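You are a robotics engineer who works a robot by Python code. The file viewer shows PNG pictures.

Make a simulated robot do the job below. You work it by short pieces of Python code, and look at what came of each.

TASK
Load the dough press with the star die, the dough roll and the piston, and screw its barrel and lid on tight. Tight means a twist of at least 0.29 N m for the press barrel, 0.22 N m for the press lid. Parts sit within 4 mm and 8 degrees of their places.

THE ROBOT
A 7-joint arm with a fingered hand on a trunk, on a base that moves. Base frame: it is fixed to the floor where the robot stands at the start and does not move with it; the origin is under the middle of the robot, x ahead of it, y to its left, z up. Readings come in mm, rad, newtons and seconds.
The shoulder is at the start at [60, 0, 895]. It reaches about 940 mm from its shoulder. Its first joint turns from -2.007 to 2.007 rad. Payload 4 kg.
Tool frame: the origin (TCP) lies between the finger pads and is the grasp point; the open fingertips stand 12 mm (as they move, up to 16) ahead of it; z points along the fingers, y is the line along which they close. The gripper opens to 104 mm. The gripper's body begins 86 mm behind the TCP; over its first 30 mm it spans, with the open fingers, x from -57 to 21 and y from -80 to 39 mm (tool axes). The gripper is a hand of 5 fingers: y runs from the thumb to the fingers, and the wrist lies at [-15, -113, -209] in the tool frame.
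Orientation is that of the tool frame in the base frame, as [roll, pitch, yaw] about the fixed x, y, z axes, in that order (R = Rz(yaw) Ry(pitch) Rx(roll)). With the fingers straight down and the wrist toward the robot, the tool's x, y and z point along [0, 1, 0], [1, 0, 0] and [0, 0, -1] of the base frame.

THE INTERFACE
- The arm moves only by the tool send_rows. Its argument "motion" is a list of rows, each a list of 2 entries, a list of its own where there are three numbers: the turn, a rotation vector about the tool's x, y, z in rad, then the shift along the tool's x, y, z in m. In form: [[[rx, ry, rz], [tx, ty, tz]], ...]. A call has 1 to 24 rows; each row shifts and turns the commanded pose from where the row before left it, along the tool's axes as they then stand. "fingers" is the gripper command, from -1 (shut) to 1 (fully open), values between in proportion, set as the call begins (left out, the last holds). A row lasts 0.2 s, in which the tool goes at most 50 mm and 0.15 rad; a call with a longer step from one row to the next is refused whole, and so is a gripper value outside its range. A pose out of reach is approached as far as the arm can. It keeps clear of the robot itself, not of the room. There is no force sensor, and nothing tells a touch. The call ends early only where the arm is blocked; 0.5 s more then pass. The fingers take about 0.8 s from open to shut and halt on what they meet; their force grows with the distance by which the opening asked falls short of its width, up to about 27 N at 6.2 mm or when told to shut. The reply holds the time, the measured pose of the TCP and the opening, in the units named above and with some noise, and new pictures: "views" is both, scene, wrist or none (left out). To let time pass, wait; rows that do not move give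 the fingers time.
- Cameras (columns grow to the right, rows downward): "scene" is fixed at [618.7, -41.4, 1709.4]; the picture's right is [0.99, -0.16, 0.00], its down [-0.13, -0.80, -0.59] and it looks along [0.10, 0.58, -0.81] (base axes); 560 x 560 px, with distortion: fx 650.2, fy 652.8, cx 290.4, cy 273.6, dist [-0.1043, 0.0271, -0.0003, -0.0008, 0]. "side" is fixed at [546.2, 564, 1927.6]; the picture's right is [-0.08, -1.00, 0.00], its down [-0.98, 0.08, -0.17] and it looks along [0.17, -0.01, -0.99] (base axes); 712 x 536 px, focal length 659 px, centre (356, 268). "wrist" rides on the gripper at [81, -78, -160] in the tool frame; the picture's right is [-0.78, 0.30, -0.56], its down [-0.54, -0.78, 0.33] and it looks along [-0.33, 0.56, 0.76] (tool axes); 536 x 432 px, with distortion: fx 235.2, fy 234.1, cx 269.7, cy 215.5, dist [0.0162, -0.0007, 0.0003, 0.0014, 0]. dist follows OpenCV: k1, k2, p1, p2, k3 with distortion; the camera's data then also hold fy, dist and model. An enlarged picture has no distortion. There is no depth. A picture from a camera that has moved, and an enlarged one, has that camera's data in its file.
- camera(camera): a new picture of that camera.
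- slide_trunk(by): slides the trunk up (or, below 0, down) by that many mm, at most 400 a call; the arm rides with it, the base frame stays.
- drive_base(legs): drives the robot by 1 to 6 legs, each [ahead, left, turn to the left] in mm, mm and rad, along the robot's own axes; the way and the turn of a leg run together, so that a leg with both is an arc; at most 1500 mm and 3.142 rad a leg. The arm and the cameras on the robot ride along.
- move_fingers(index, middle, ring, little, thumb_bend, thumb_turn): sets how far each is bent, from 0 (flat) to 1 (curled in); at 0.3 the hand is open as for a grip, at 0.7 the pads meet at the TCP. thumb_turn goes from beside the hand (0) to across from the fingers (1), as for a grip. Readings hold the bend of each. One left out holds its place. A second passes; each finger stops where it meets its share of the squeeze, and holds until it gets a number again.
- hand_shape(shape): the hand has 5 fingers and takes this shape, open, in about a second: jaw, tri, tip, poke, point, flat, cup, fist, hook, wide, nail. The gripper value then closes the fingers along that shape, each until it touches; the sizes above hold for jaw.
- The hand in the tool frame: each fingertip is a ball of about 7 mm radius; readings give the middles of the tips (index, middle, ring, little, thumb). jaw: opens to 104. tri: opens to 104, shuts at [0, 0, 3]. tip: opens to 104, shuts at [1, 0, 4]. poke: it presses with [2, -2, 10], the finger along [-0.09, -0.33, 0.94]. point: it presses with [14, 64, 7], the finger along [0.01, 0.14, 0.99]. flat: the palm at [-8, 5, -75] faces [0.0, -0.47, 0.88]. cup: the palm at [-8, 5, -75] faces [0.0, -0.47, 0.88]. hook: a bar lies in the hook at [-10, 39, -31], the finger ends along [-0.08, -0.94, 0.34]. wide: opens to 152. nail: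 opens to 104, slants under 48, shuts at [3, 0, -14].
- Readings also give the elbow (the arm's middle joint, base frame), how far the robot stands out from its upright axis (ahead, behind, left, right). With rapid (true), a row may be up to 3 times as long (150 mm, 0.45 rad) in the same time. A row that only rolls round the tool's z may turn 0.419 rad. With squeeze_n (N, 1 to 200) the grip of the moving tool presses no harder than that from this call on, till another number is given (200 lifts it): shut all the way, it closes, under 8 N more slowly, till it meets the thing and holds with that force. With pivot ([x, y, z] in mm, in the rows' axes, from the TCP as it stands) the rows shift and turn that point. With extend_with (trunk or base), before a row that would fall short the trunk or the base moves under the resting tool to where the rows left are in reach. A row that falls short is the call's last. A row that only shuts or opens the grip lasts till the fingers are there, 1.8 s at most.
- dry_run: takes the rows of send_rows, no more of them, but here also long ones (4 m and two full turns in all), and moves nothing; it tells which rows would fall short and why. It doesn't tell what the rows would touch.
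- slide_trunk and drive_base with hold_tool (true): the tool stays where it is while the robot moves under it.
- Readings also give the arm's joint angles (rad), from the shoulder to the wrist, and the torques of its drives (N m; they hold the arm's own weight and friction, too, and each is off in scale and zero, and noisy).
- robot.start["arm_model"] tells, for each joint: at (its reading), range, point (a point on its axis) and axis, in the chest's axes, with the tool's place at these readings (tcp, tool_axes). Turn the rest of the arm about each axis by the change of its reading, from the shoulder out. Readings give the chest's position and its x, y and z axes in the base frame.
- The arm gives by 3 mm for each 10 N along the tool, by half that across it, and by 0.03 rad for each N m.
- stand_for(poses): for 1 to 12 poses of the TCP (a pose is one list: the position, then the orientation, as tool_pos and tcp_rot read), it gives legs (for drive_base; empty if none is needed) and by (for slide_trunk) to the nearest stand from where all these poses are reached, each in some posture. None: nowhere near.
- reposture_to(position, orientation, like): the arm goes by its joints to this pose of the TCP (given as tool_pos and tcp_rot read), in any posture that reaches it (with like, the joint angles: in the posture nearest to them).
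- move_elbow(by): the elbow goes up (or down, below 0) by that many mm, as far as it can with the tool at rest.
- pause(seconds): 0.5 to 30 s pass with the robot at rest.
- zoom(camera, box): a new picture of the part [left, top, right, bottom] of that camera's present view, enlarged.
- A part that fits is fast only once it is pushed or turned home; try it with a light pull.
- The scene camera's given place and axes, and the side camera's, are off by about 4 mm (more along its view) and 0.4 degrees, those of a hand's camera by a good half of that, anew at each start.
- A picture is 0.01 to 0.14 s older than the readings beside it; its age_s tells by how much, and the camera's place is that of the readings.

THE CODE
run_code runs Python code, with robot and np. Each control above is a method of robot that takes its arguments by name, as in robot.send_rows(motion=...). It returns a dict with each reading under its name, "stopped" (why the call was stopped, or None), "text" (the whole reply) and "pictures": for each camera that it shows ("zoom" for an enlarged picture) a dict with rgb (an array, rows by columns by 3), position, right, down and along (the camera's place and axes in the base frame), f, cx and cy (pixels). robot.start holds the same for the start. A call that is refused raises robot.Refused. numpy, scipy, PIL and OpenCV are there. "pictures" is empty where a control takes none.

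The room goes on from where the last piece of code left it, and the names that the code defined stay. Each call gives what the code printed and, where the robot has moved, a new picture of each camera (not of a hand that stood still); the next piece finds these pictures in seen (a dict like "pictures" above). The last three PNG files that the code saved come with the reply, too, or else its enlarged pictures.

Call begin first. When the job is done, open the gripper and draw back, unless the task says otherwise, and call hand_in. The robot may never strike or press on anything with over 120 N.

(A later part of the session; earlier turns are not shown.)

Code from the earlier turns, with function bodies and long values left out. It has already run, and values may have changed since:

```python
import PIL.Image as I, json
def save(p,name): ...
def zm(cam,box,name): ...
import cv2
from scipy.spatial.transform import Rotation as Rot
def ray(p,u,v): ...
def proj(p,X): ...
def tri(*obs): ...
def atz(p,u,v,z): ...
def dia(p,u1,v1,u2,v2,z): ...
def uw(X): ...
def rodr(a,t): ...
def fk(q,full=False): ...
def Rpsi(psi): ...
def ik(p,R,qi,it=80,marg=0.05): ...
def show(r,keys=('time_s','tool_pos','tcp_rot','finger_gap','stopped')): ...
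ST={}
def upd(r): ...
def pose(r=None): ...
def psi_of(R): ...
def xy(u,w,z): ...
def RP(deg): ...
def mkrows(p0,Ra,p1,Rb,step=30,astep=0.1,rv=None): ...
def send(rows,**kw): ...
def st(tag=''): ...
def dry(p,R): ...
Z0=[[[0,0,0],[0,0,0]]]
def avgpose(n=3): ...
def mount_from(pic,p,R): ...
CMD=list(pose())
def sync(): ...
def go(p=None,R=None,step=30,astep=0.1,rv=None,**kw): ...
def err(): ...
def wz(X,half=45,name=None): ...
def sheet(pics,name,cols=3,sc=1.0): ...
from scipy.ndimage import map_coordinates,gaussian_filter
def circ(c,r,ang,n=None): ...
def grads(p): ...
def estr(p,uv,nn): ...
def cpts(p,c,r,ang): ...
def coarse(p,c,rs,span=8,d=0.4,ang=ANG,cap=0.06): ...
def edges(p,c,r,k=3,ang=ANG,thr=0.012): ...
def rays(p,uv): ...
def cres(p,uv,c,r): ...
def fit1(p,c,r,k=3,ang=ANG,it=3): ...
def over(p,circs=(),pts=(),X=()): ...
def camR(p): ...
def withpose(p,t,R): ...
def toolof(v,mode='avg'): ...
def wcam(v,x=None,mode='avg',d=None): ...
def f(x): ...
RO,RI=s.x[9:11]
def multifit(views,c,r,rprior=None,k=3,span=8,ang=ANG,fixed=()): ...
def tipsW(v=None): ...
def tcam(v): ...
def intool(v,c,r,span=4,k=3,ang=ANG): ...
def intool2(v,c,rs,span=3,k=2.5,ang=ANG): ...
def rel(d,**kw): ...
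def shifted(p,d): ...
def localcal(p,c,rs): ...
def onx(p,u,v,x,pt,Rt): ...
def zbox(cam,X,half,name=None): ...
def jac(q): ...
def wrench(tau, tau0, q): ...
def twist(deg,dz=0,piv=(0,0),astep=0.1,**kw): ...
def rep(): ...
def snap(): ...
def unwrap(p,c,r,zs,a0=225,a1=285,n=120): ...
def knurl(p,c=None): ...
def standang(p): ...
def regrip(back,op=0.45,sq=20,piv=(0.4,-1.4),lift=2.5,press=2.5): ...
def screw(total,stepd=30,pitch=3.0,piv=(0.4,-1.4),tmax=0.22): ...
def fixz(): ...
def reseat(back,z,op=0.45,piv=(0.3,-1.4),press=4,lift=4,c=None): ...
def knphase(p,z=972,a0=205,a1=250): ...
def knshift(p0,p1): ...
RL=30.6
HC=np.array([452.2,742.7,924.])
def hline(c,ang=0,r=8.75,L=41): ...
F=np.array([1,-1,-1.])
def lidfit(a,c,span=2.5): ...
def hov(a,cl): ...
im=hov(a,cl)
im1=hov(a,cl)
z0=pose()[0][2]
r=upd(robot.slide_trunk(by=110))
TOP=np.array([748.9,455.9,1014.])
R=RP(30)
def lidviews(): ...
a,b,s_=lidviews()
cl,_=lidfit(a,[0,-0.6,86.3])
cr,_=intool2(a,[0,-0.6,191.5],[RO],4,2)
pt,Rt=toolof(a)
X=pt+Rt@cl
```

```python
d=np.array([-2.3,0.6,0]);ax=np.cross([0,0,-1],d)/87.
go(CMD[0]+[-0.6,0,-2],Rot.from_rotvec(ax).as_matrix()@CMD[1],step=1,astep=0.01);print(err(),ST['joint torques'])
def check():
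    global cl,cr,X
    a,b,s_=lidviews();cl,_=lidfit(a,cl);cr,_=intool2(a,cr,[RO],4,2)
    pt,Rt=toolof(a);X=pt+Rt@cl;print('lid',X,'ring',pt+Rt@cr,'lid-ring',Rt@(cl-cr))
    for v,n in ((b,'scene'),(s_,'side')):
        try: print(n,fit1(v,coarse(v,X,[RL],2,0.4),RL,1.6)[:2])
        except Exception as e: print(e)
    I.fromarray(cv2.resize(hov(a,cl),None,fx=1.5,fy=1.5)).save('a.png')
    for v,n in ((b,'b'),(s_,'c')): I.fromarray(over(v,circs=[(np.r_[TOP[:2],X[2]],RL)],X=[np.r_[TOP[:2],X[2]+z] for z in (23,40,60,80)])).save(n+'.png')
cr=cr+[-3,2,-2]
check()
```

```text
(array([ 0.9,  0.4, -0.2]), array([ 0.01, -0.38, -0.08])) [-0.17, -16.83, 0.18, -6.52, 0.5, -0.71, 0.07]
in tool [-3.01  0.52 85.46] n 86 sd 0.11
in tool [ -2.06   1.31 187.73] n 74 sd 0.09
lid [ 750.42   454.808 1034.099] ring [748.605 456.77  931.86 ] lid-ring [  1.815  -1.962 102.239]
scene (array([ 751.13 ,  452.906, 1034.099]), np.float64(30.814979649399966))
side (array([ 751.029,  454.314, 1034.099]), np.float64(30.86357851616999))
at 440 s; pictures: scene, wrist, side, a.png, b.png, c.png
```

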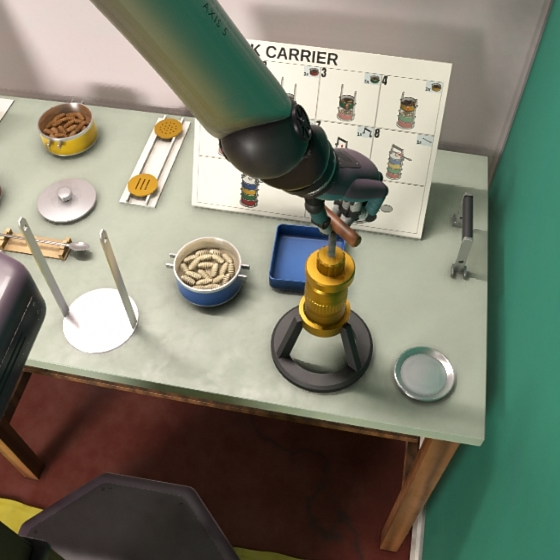

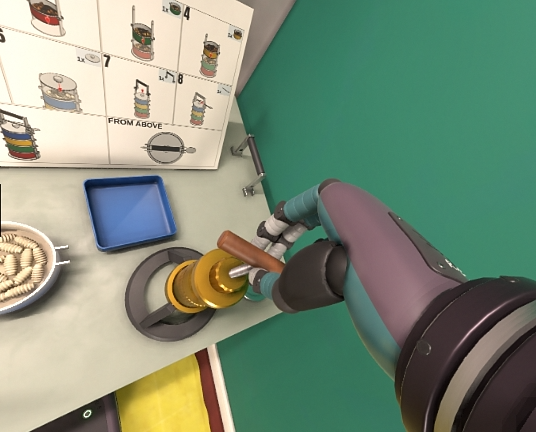

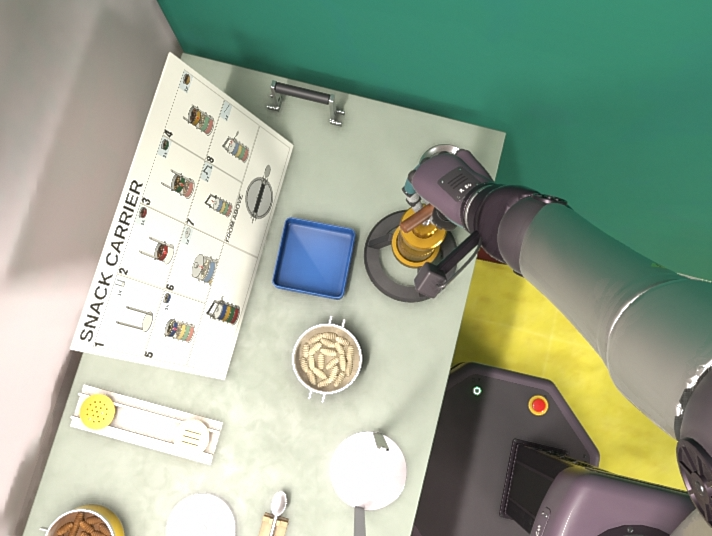

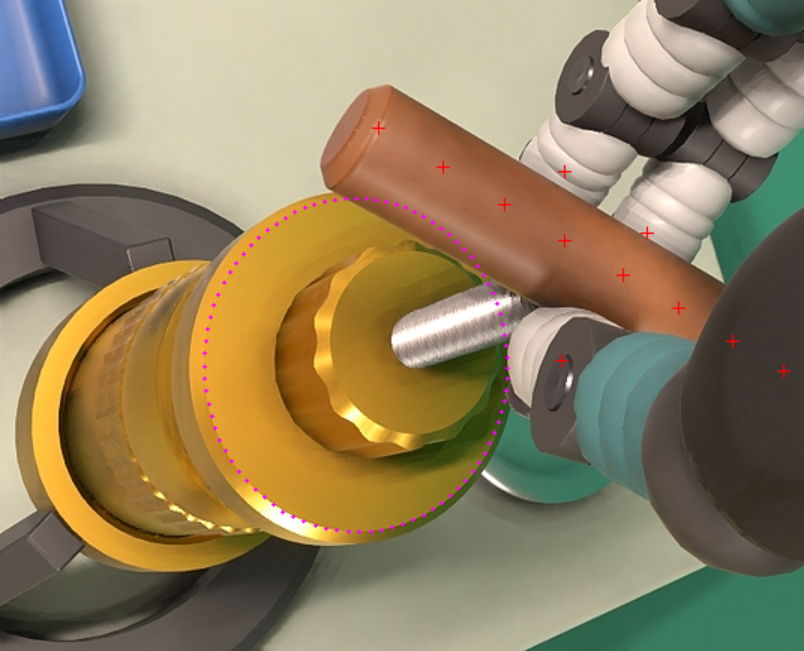

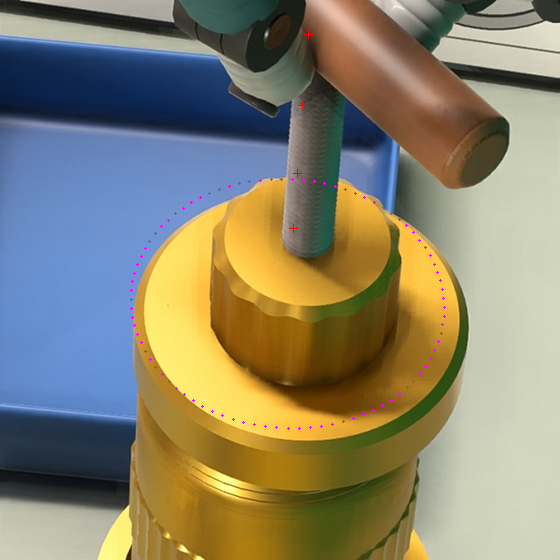

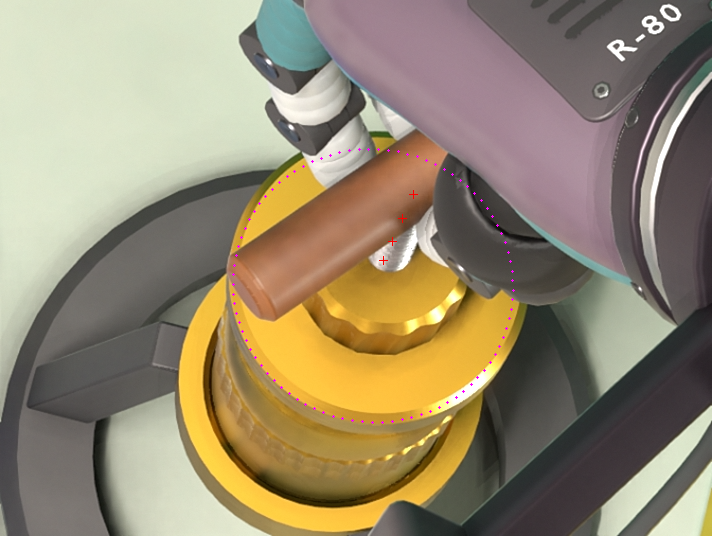

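```python
go(CMD[0]+[-2.6,1.8,1.0],Rot.from_rotvec(np.radians([0.15,0.3,0])).as_matrix()@RP(30),step=1,astep=0.01);print(err(),ST['joint torques'])
cl=np.array([-1.5,0.3,85.3]);cr=np.array([-1.5,0.3,189.]);check()
```

```text
(array([1.6, 0.5, 0.3]), array([-0.05, -0.14,  0.03])) [-0.91, -17.4, -0.84, -6.28, 0.7, -0.89, -0.02]
in tool [-1.68  0.59 85.11] n 87 sd 0.10
in tool [ -3.35  -0.12 187.97] n 80 sd 0.09
lid [ 749.174  457.263 1035.365] ring [749.028 455.562 932.512] lid-ring [  0.146   1.701 102.853]
scene (array([ 749.514,  455.277, 1035.365]), np.float64(30.84605740223106))
side (array([ 749.203,  457.736, 1035.365]), np.float64(30.64891103486429))
at 442 s; pictures: scene, wrist, side, a.png, b.png, c.png
```

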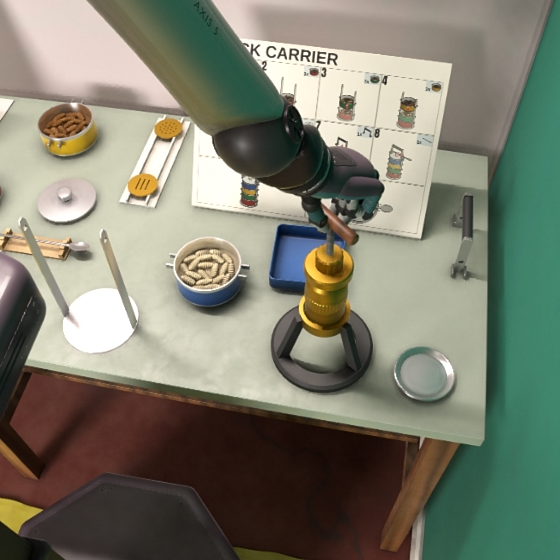

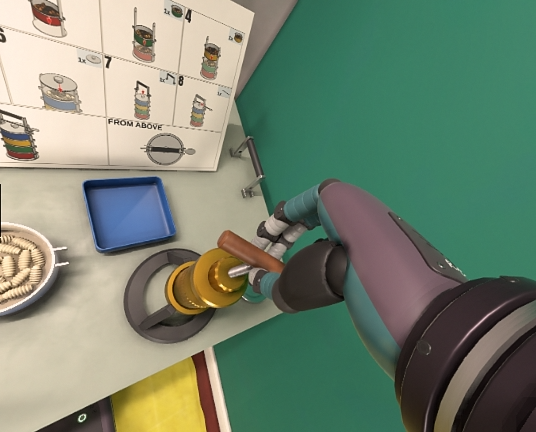

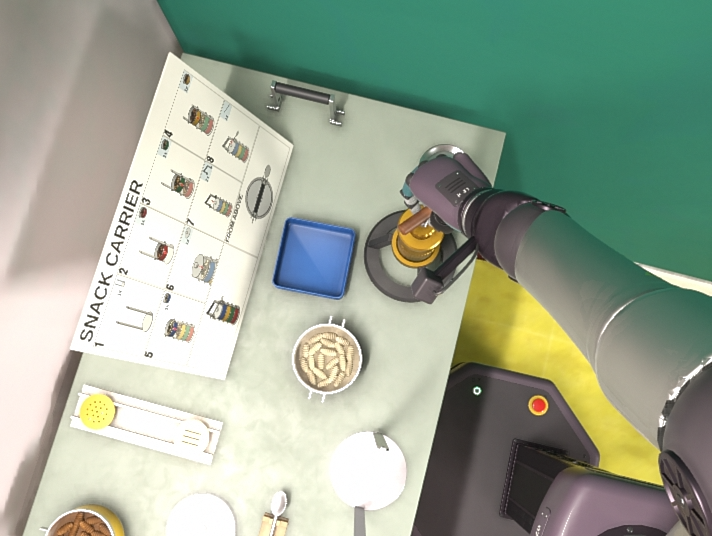

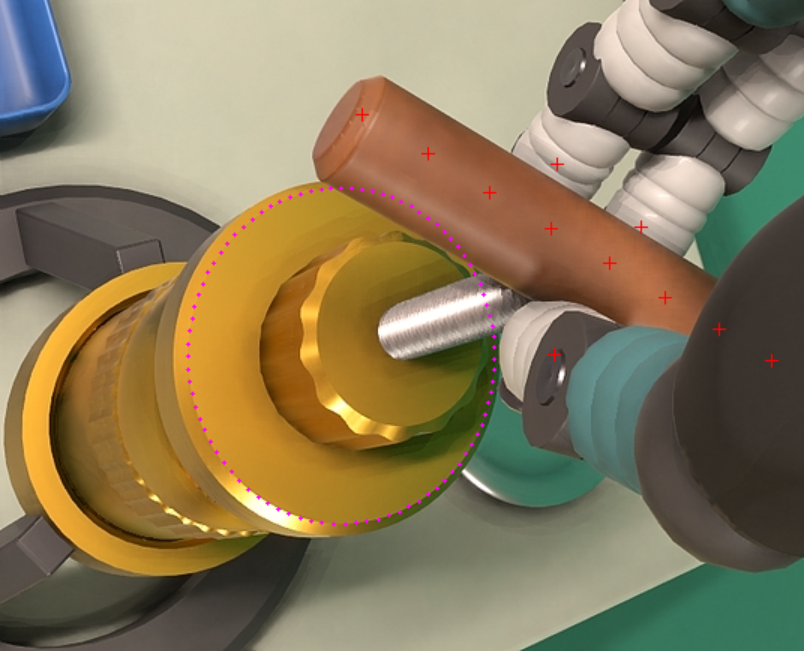

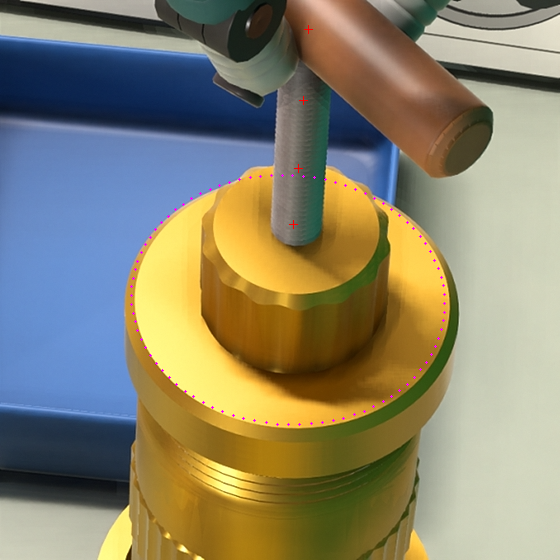

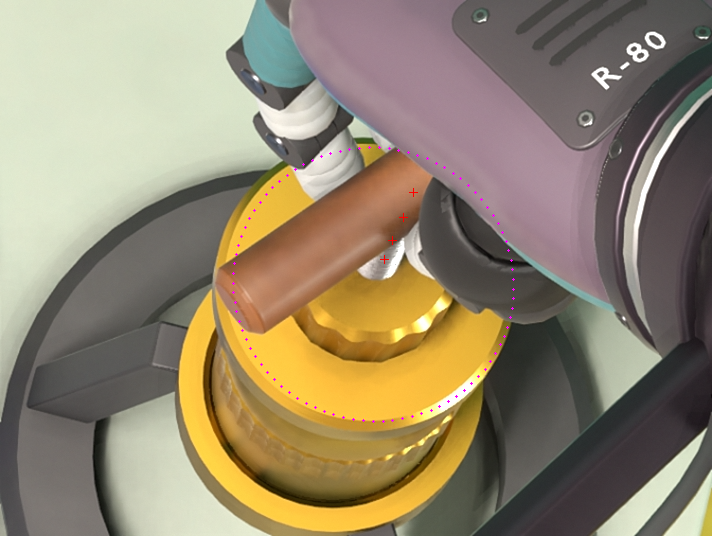

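```python
LZ=1032.5
def lidscene(z=None):
    global LZ
    b=zbox('scene',TOP+[0,0,25],42);g=np.r_[749,456,LZ];c,r_,e,sd_=fit1(b,coarse(b,g,[30.8],3.5,0.4),30.8,1.6)
    o=np.array(b['position']);d_=c-o;t=(455.8-o[1])/d_[1];p=o+d_*t
    return b,p.round(2),round(r_,2)
go(CMD[0]+[-0.7,-1.6,0],step=1);tau0=np.array(ST['joint torques']);b,p,r_=lidscene();print(p,r_,err(),tau0)
ims=[]
for i in range(5):
    go(CMD[0]-[0,0,2],step=1);LZ=p[2]-1;b,p,r_=lidscene();a=wz(TOP+[0,0,40],55);ims.append(b)
    print('lid',p,r_,'z',pose()[0][2],err()[0],ST['joint torques'],ST['finger_gap']);cl,_=lidfit(a,cl,1.5)
    if cl[2]<83.5:break
sheet(ims[-2:],'a.png',2);I.fromarray(hov(a,cl)).save('b.png');zbox('side',TOP+[0,0,15],42,'c');
```

```text
[ 748.57  455.8  1032.96] 30.85 (array([ 1.2,  0.8, -1.4]), array([-0.05, -0.14,  0.03])) [ -0.79 -17.72  -1.14  -5.72   0.58  -0.92  -0.05]
lid [ 748.85  455.8  1030.19] 30.85 z 1117.9 [ 1.1  0.6 -1.1] [-0.76, -17.09, -0.41, -6.61, 0.67, -0.92, 0.0] 9.8
in tool [-1.59 -0.09 84.95] n 82 sd 0.08
lid [ 748.5   455.8  1029.34] 30.95 z 1116.8 [ 0.4  0.1 -0.2] [-1.31, -16.88, -1.05, -5.94, 0.65, -0.87, -0.02] 9.8
in tool [-1.34  0.65 85.32] n 85 sd 0.09
lid [ 749.    455.8  1028.04] 30.84 z 1114.5 [ 2.8  0.4 -0.5] [-1.22, -15.34, -1.1, -5.23, 0.45, -0.65, -0.04] 10.0
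in tool [-0.96  0.31 85.07] n 88 sd 0.08
lid [ 748.99  455.8  1028.01] 30.89 z 1114.0 [2.6 0.5 1. ] [-1.5, -14.2, -0.37, -3.75, 0.29, -0.6, -0.01] 10.6
in tool [-1.08  0.39 84.66] n 87 sd 0.07
lid [ 748.99  455.8  1028.06] 30.9 z 1108.7 [ 1.8  0.7 -2.3] [-1.91, -17.85, -0.65, -5.38, 0.57, -0.77, 0.12] 9.9
in tool [ 0.44  1.63 83.53] n 58 sd 0.15
at 446 s; pictures: scene, wrist, side, a.png, b.png, c.png
```

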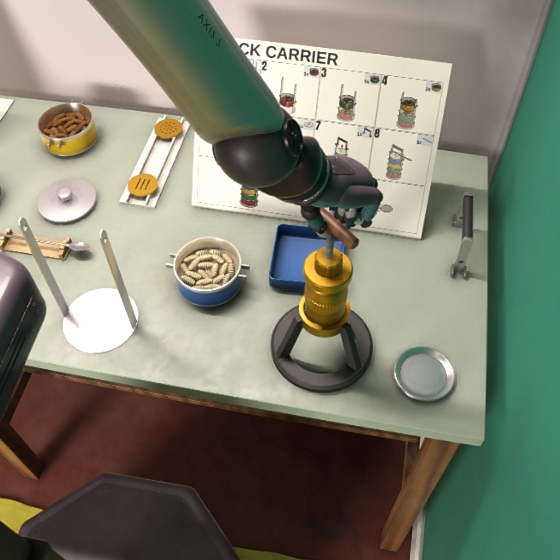

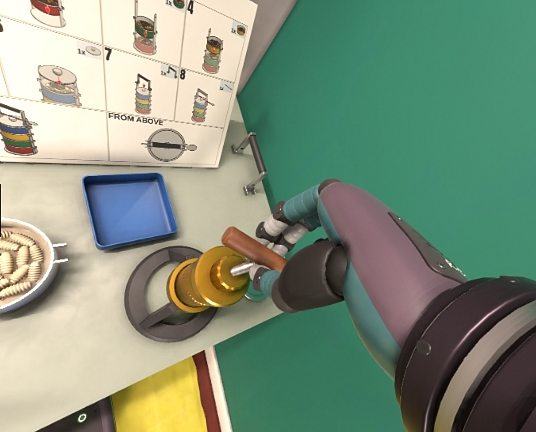

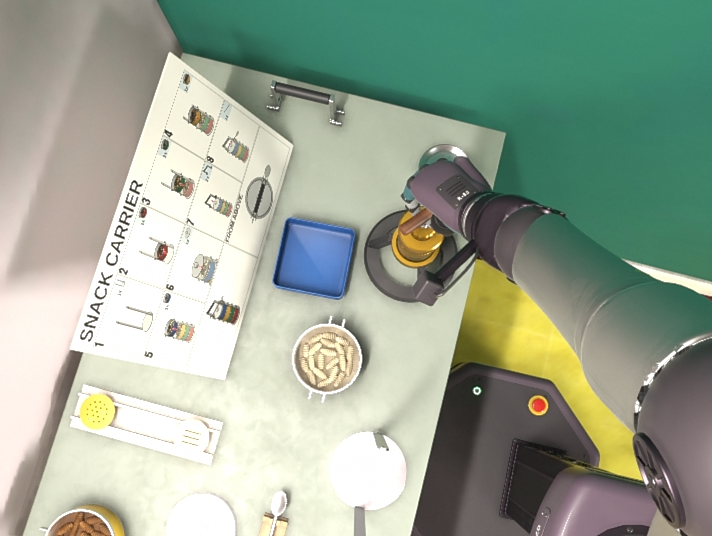

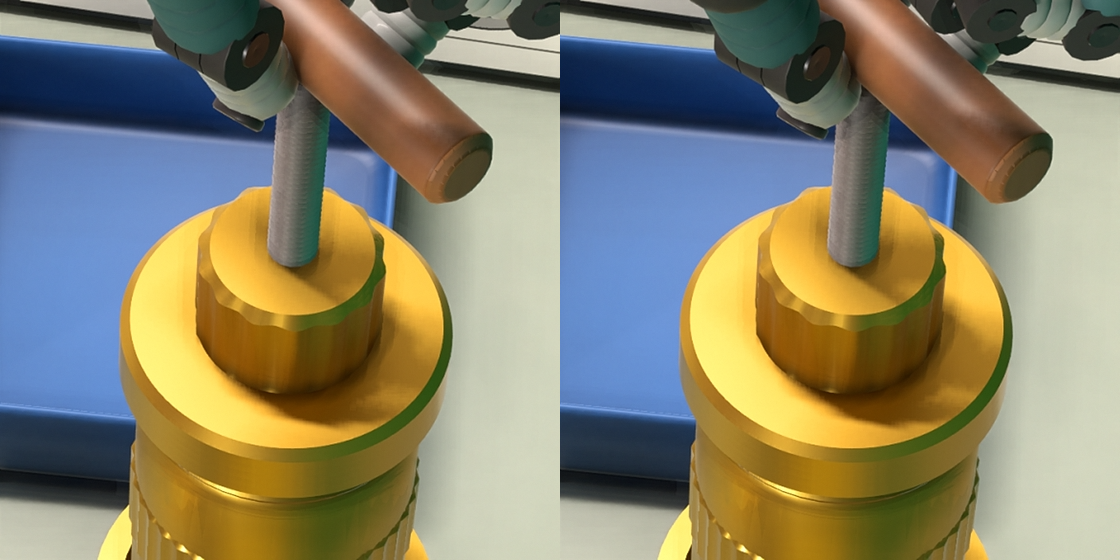

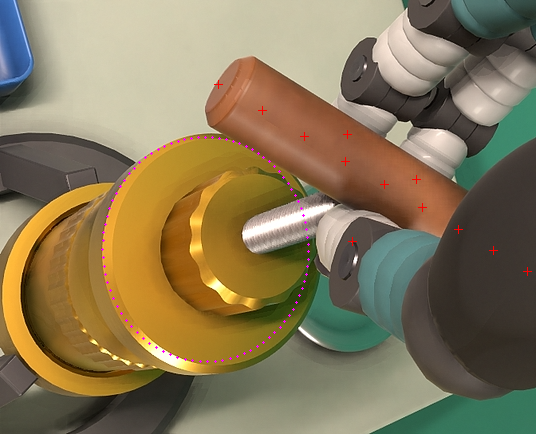

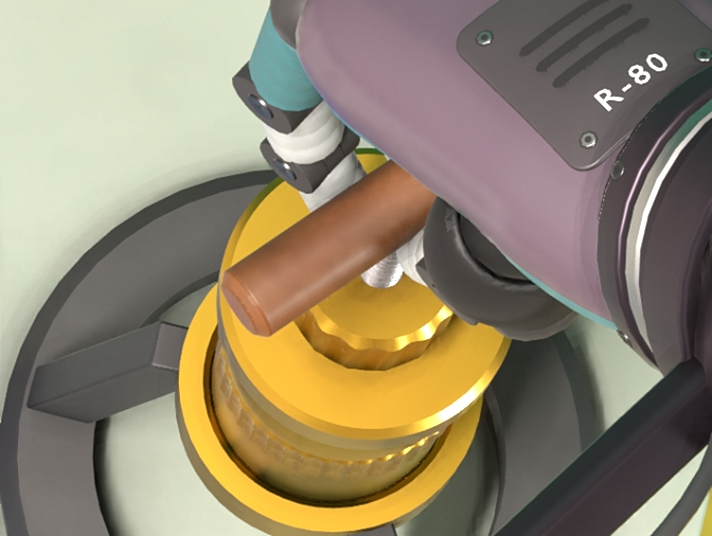

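```python
print(ST['fingertips'])
a=wz(TOP+[0,0,40],55);cl,_=lidfit(a,[-1,0.4,80],3)
ims=[];LZ=1028
for i in range(3):
    twist(20,0.3,(-1.0,0.4));b,p,r_=lidscene();ims.append(b);a=wz(TOP+[0,0,40],55);ims.append(a)
    print('psi %.1f'%psi_of(pose()[1]),'lid',p,r_,'z',pose()[0][2],*err(),ST['joint torques'],ST['finger_gap'])
sheet(ims[::2]+ims[1::2],'a.png',3,0.8)
```

```text
[[9.1, 10.9, 3.3], [-10.4, 10.3, 3.1], [-25.6, -3.9, -65.0], [-37.0, -5.7, -70.1], [0.1, -10.1, 2.0]]
in tool [-1.17  1.03 79.32] n 86 sd 0.07
psi 9.9 lid [ 749.    455.8  1027.94] 30.86 z 1109.1 [ 0.6  0.3 -1.6] [ 0.13 -0.01 -0.13] [-1.57, -17.01, -2.79, -5.15, 0.58, -0.75, 0.07] 9.5
psi -9.7 lid [ 749.    455.8  1027.76] 30.84 z 1109.2 [ 0.7  0.3 -1.2] [-0.04  0.09  0.27] [-1.28, -16.95, -4.8, -5.41, 0.4, -0.62, 0.04] 6.6
psi -29.8 lid [ 749.    455.8  1027.61] 30.85 z 1108.4 [ 1.1  0.7 -1.7] [ 0.08 -0.22  0.16] [-0.95, -16.49, -7.0, -4.24, 0.07, -0.15, 0.04] 7.5
at 450 s; pictures: scene, wrist, side, a.png
```

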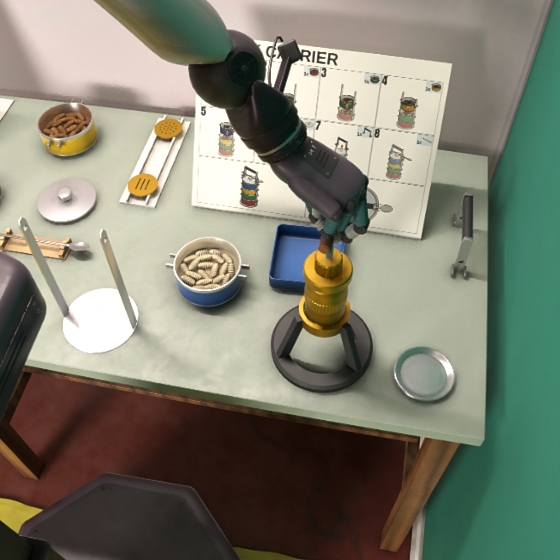

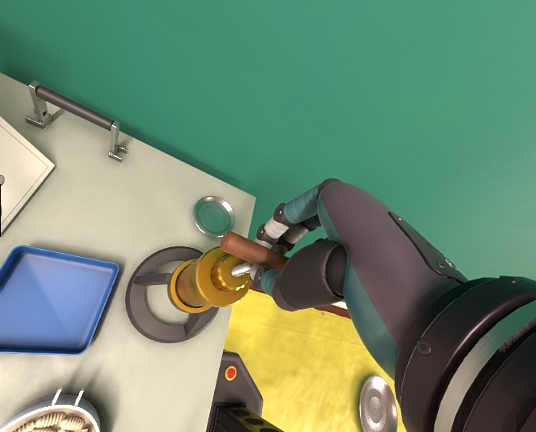

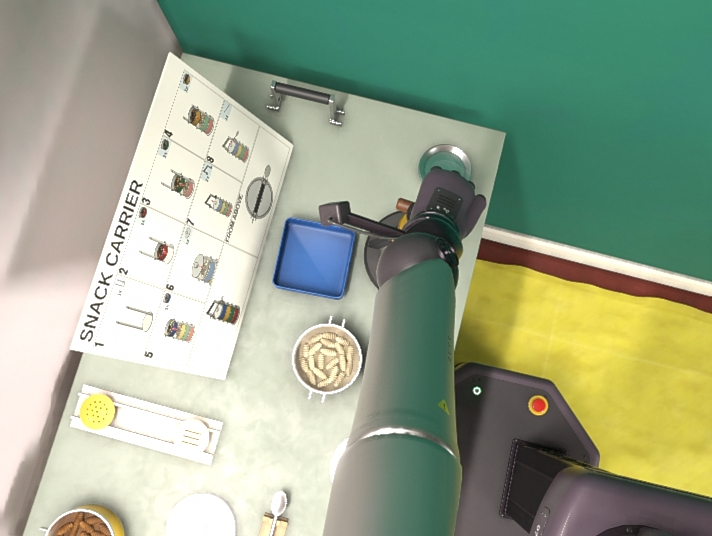

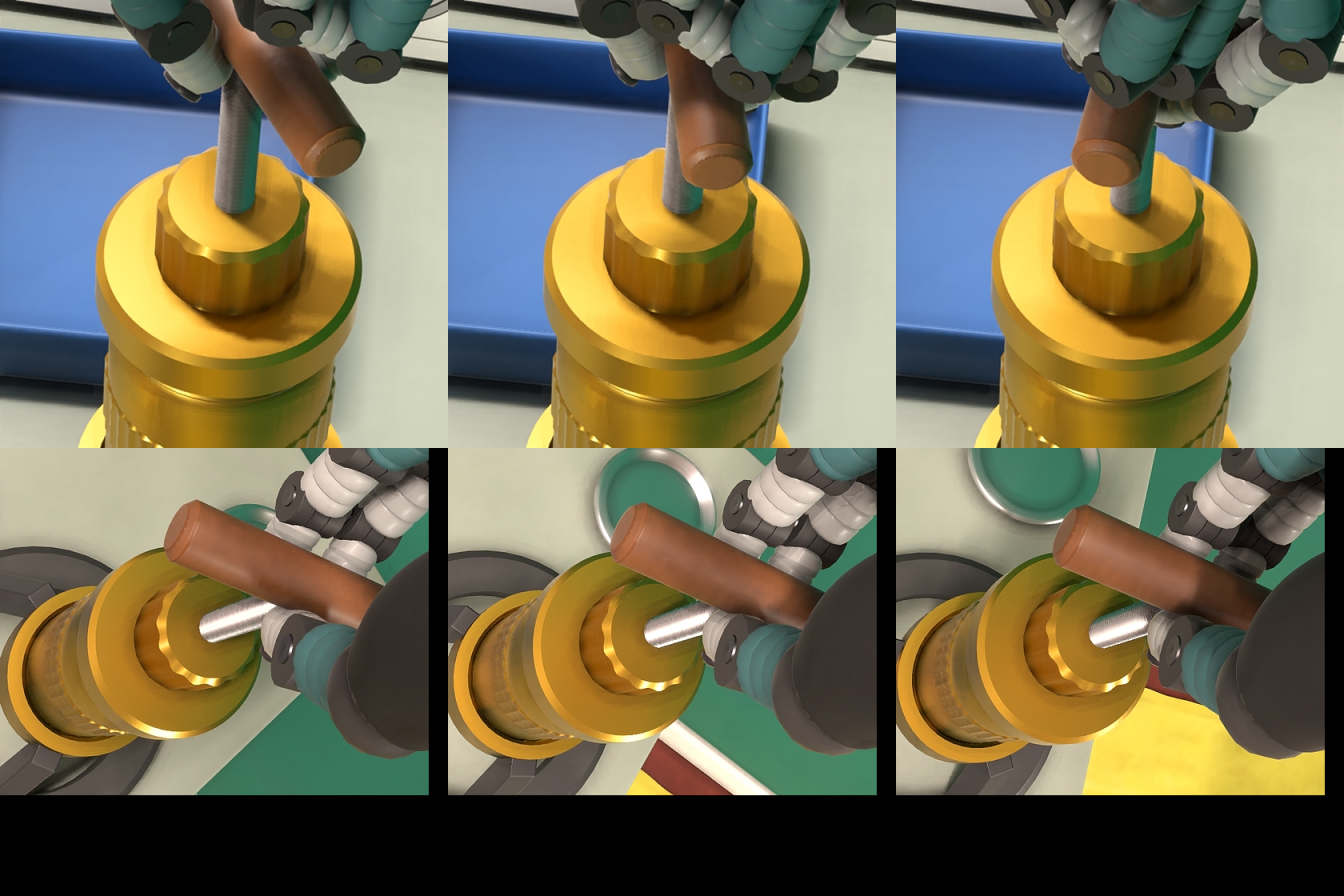

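```python
def lrep():
    global LZ
    b,p,r_=lidscene();LZ=p[2]
    print('psi %.1f'%psi_of(pose()[1]),'lid',p,r_,'z',pose()[0][2],*err(),ST['joint torques'],ST['finger_gap'],'elb',uw(ST['elbow']));return b
ims=[]
for i in range(3):
    twist(30,0.25,(-0.8,0.4));ims.append(lrep())
a=wz(TOP+[0,0,70],60);print(ST['fingertips'],ST['joint angles'])
sheet([ims[-1],a],'a.png',2)
```

```text
psi -60.0 lid [ 749.02  455.8  1027.45] 30.83 z 1106.7 [ 1.3  0.8 -3.2] [-0.28 -0.3  -0.04] [-0.45, -17.78, -9.36, -3.18, -0.8, 0.32, 0.05] 8.4 elb [ 185.2  694.6 1520.4]
psi -89.9 lid [ 749.    455.8  1027.15] 30.82 z 1106.3 [ 0.7  2.  -3.3] [-0.22 -0.06  0.11] [-0.05, -20.19, -10.32, -3.54, -1.45, 0.84, 0.03] 7.9 elb [ 209.   718.  1484.2]
psi -119.6 lid [ 749.02  455.8  1026.91] 30.84 z 1105.9 [ 1.9 -0.4 -3.5] [-0.39 -0.24  0.38] [-0.4, -21.83, -8.78, -3.65, -1.18, 1.14, 0.06] 7.5 elb [ 254.8  722.4 1465.2]
[[8.6, 7.4, 1.8], [-9.8, 9.2, 3.4], [-25.6, -3.9, -65.0], [-37.0, -5.7, -70.1], [-1.2, -9.6, 1.2]] [0.188, 1.239, -1.025, 1.389, 0.504, 1.433, 2.147]
at 455 s; pictures: scene, wrist, side, a.png
```

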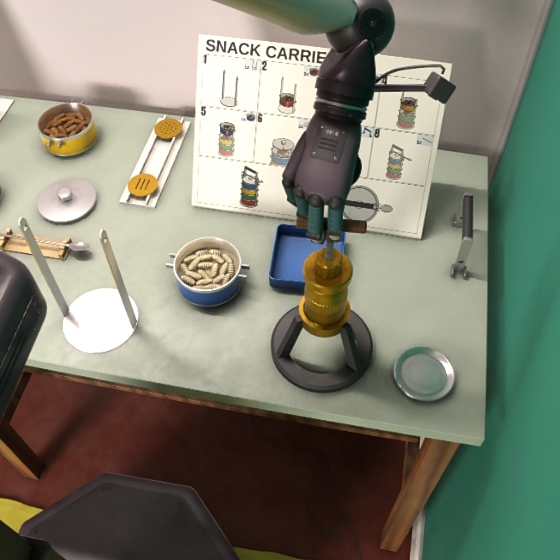

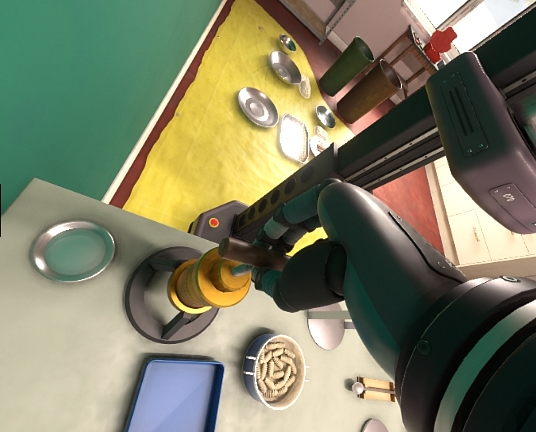

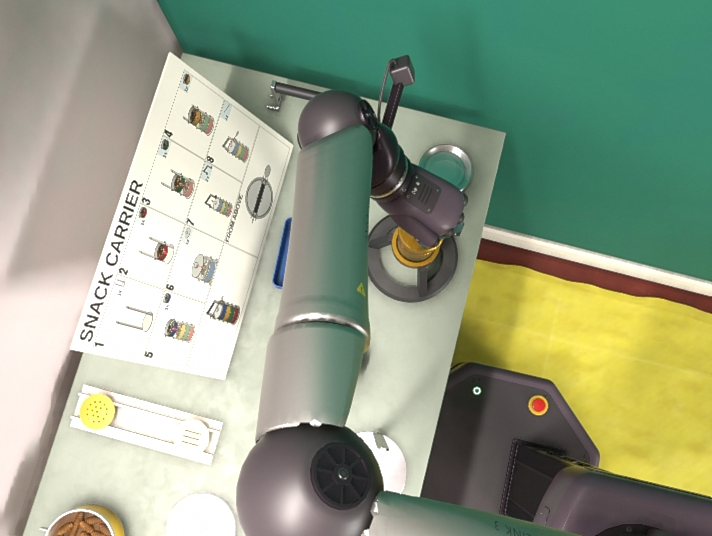

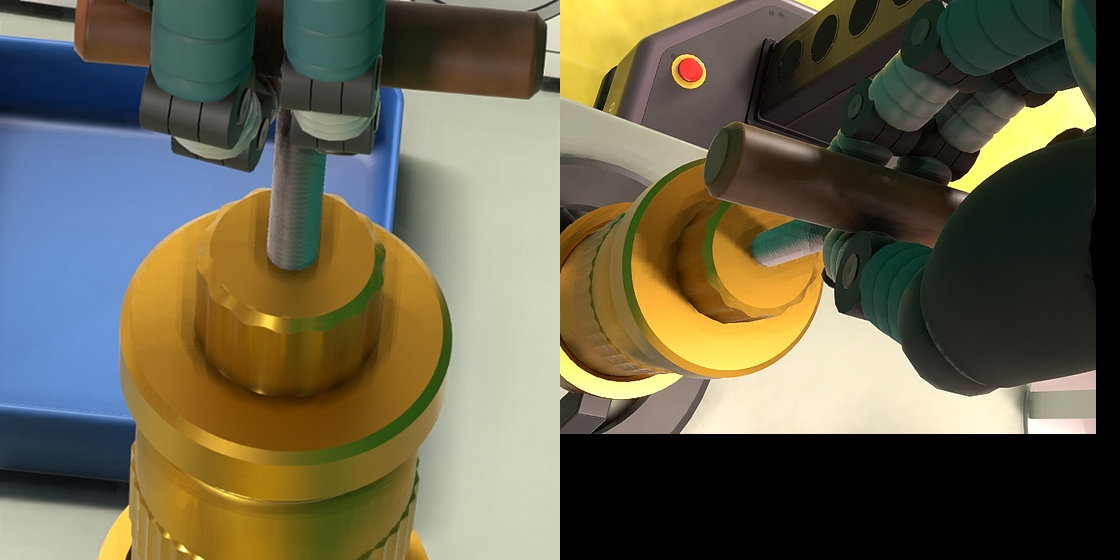

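```python
send(Z0*5,fingers=1,squeeze_n=200);print(ST['fingertips'],err())
CMD[0][2]=pose()[0][2]
PV_=(-4.5,0.0)
P=TOP-CMD[1]@np.array([PV_[0],PV_[1],0]);P[2]=1117;P[:2]-=[1.2,0.6]
go(P,step=4)
twist(-160,0,PV_,astep=0.12);b=lrep()
a=wz(TOP+[0,0,80],62);cl,_=lidfit(a,[-4.5,0,88],4)
def hang(a,cl):
    # angle of the handle from the tool's y toward -x, by its brown colour and its edges
    q=tcam(a);o=np.array(q['position']);c=(np.array(cl)-[0,0,86.5])*F;best=[]
    im=np.asarray(a['rgb'],float);br=((im[...,0]>im[...,1]*1.25)&(im[...,1]<im[...,2]*2.0)&(im[...,0]>im[...,2]*1.5)).astype(float)
    for ph in np.arange(0,180,1.):
        d=np.array([-np.sin(np.radians(ph)),np.cos(np.radians(ph)),0])*F;n=np.cross(d,c-o);n/=np.linalg.norm(n)
        ts=np.r_[np.arange(-37,-8,2.),np.arange(9,38,2.)]
        def S_(k):
            uv=proj(q,c+np.outer(ts,d)+k*n);return map_coordinates(br,[uv[:,1],uv[:,0]],order=1).mean()
        best.append(S_(6)+S_(-6)-S_(11)-S_(-11))
    ph=float(np.argmax(gaussian_filter(np.array(best),2,mode='wrap')));d=np.array([-np.sin(np.radians(ph)),np.cos(np.radians(ph)),0])*F
    return ph,over(q,circs=[(np.array(cl)*F,RL)],X=[c+t*d for t in np.linspace(-41,41,9)]+[np.array(t)*F for t in np.array(ST['fingertips'])[[0,1,4]]])
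ph,im=hang(a,cl);print(ph);I.fromarray(cv2.resize(im,None,fx=1.5,fy=1.5)).save('a.png');zbox('scene',TOP+[0,0,70],55,'b');
```

```text
[[9.1, 58.1, 2.9], [-9.2, 59.3, 2.8], [-25.0, -7.3, -56.2], [-35.9, -8.1, -61.8], [0.3, -59.4, 1.4]] (array([-0.9, -0.2, -2.5]), array([-0.2 , -0.16,  0.32]))
psi 40.2 lid [ 749.01  455.8  1026.95] 30.87 z 1119.6 [-0.1 -3.2  2.6] [ 0.17 -0.37  0.17] [-0.69, -15.71, 0.76, -5.97, 0.44, -0.74, 0.03] 97.7 elb [ 377.3  477.7 1637.5]
in tool [-1.12  0.8  87.05] n 68 sd 0.13
56.0
at 469 s; pictures: scene, wrist, side, a.png, b.png
```

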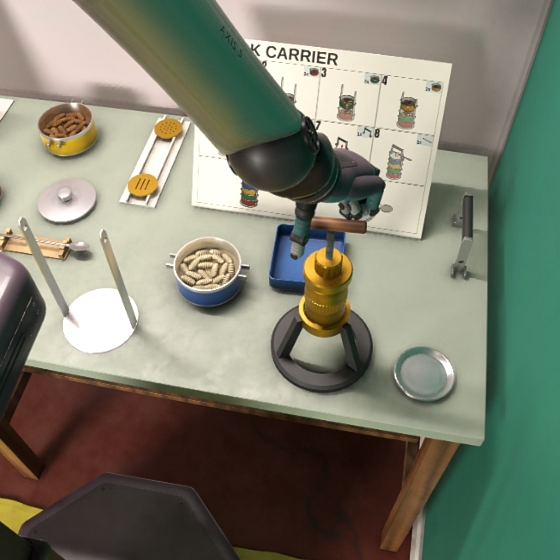

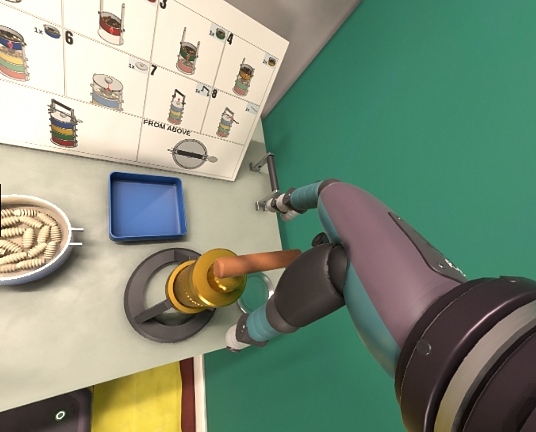

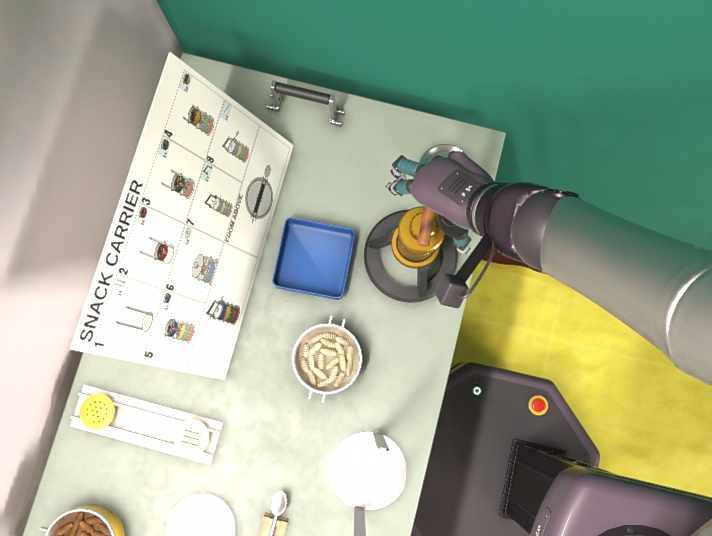

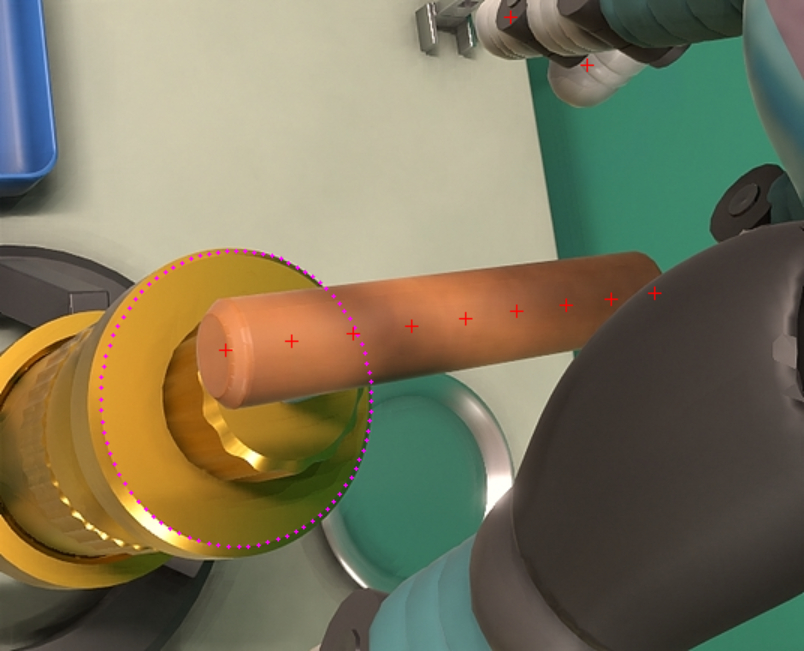

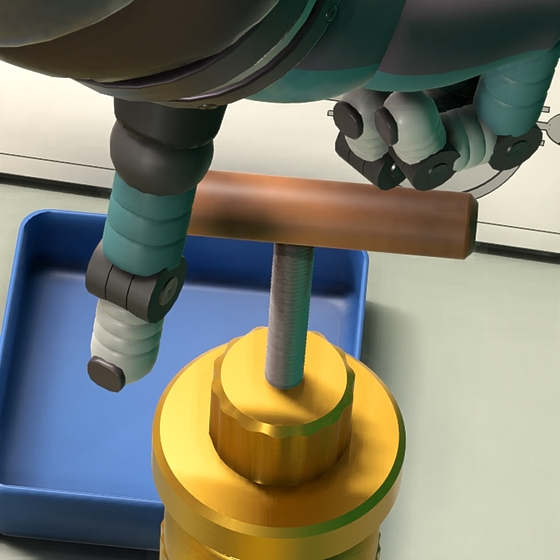

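```python
AXIS=np.array([748.9,456.0])
def resync():
    w=dict(robot.camera(camera='wrist')['pictures']['wrist']);w['meas']=pose();CMD[:]=list(toolof(w));return CMD
def centre(piv,z,psi=None):
    resync();psi=psi_of(CMD[1]) if psi is None else psi;R=RP(psi)
    P=np.r_[AXIS,z]-R@np.array([piv[0],piv[1],0]);d=P-CMD[0];go(P,R,step=3,astep=0.05);return d.round(1)
def toolz(): return LZ+1.5+88.5
print(centre(PV_,toolz()));print(centre(PV_,toolz()))
a=wz(TOP+[0,0,80],62);cl,_=lidfit(a,[-4.5,0,88.5],2)
send(Z0*4,fingers=0.0,squeeze_n=8);print(ST['fingertips'])
ims=[]
for i,dg in enumerate((20,10,30,30,30,30)):
    twist(dg,3*dg/360*(i>0),PV_);b=lrep()
    if i in(0,1,2):
        a=wz(TOP+[0,0,80],62);ph,im=hang(a,[-4.5,0,88.5]);print('   ph',ph,ST['fingertips']);ims.append(im)
ims.append(b);sheet(ims,'a.png',2)
```

```text
[ 0.3  3.2 -1.9]
[-0.3 -1.2  0.5]
in tool [-3.9  -0.92 89.3 ] n 80 sd 0.09
[[7.8, 34.8, 3.6], [-9.7, 32.6, 4.4], [-25.1, -7.1, -54.7], [-35.8, -8.2, -61.1], [0.1, -34.2, 3.1]]
psi 20.0 lid [ 749.01  455.8  1026.92] 30.85 z 1117.9 [-0.5 -0.   1. ] [ 0.37  0.16 -0.03] [-1.14, -15.36, -0.95, -5.32, 0.43, -0.84, -0.02] 52.9 elb [ 334.6  532.9 1637.9]
   ph 36.0 [[7.8, 34.8, 3.6], [-9.7, 32.6, 4.4], [-25.1, -7.1, -54.7], [-36.3, -8.2, -62.1], [0.1, -34.2, 3.1]]
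psi 10.1 lid [ 749.01  455.8  1026.92] 30.87 z 1117.6 [-1.  -0.1  0.7] [0.02 0.21 0.06] [-1.3, -15.2, -2.14, -5.73, 0.49, -0.66, 0.02] 52.9 elb [ 306.6  565.2 1634.8]
   ph 31.0 [[7.8, 34.8, 3.6], [-7.5, 33.5, 4.3], [-25.1, -7.1, -54.7], [-36.3, -8.2, -62.1], [-1.3, -34.1, 3.3]]
psi -19.8 lid [ 749.01  455.8  1026.67] 30.87 z 1117.3 [-1.7  1.4  0.7] [ 0.35 -0.03  0.21] [-0.6, -15.33, -5.04, -5.63, 0.41, -0.71, 0.05] 52.2 elb [ 221.2  643.1 1592.2]
   ph 33.0 [[7.8, 34.8, 3.6], [-9.2, 33.3, 4.8], [-25.1, -7.1, -54.7], [-36.3, -8.2, -62.1], [-0.2, -33.6, 2.8]]
psi -49.7 lid [ 749.01  455.8  1026.34] 30.81 z 1117.7 [-1.4  1.4  1.3] [ 0.34 -0.17  0.3 ] [-0.46, -16.74, -7.3, -4.27, -0.01, -0.35, 0.1] 52.3 elb [ 178.4  692.4 1533.9]
psi -79.7 lid [ 749.01  455.8  1026.09] 30.81 z 1116.1 [-0.4  0.5 -0. ] [-0.03 -0.01  0.28] [-0.1, -18.46, -8.28, -4.36, -0.54, -0.15, 0.08] 52.0 elb [ 188.8  716.  1490.9]
psi -109.8 lid [ 749.01  455.8  1025.8 ] 30.81 z 1116.4 [0.2 1.1 0.5] [-0.16 -0.    0.14] [-0.07, -20.09, -8.04, -4.14, -0.47, 0.18, 0.11] 52.5 elb [ 235.7  724.2 1460.6]
at 485 s; pictures: scene, wrist, side, a.png
```

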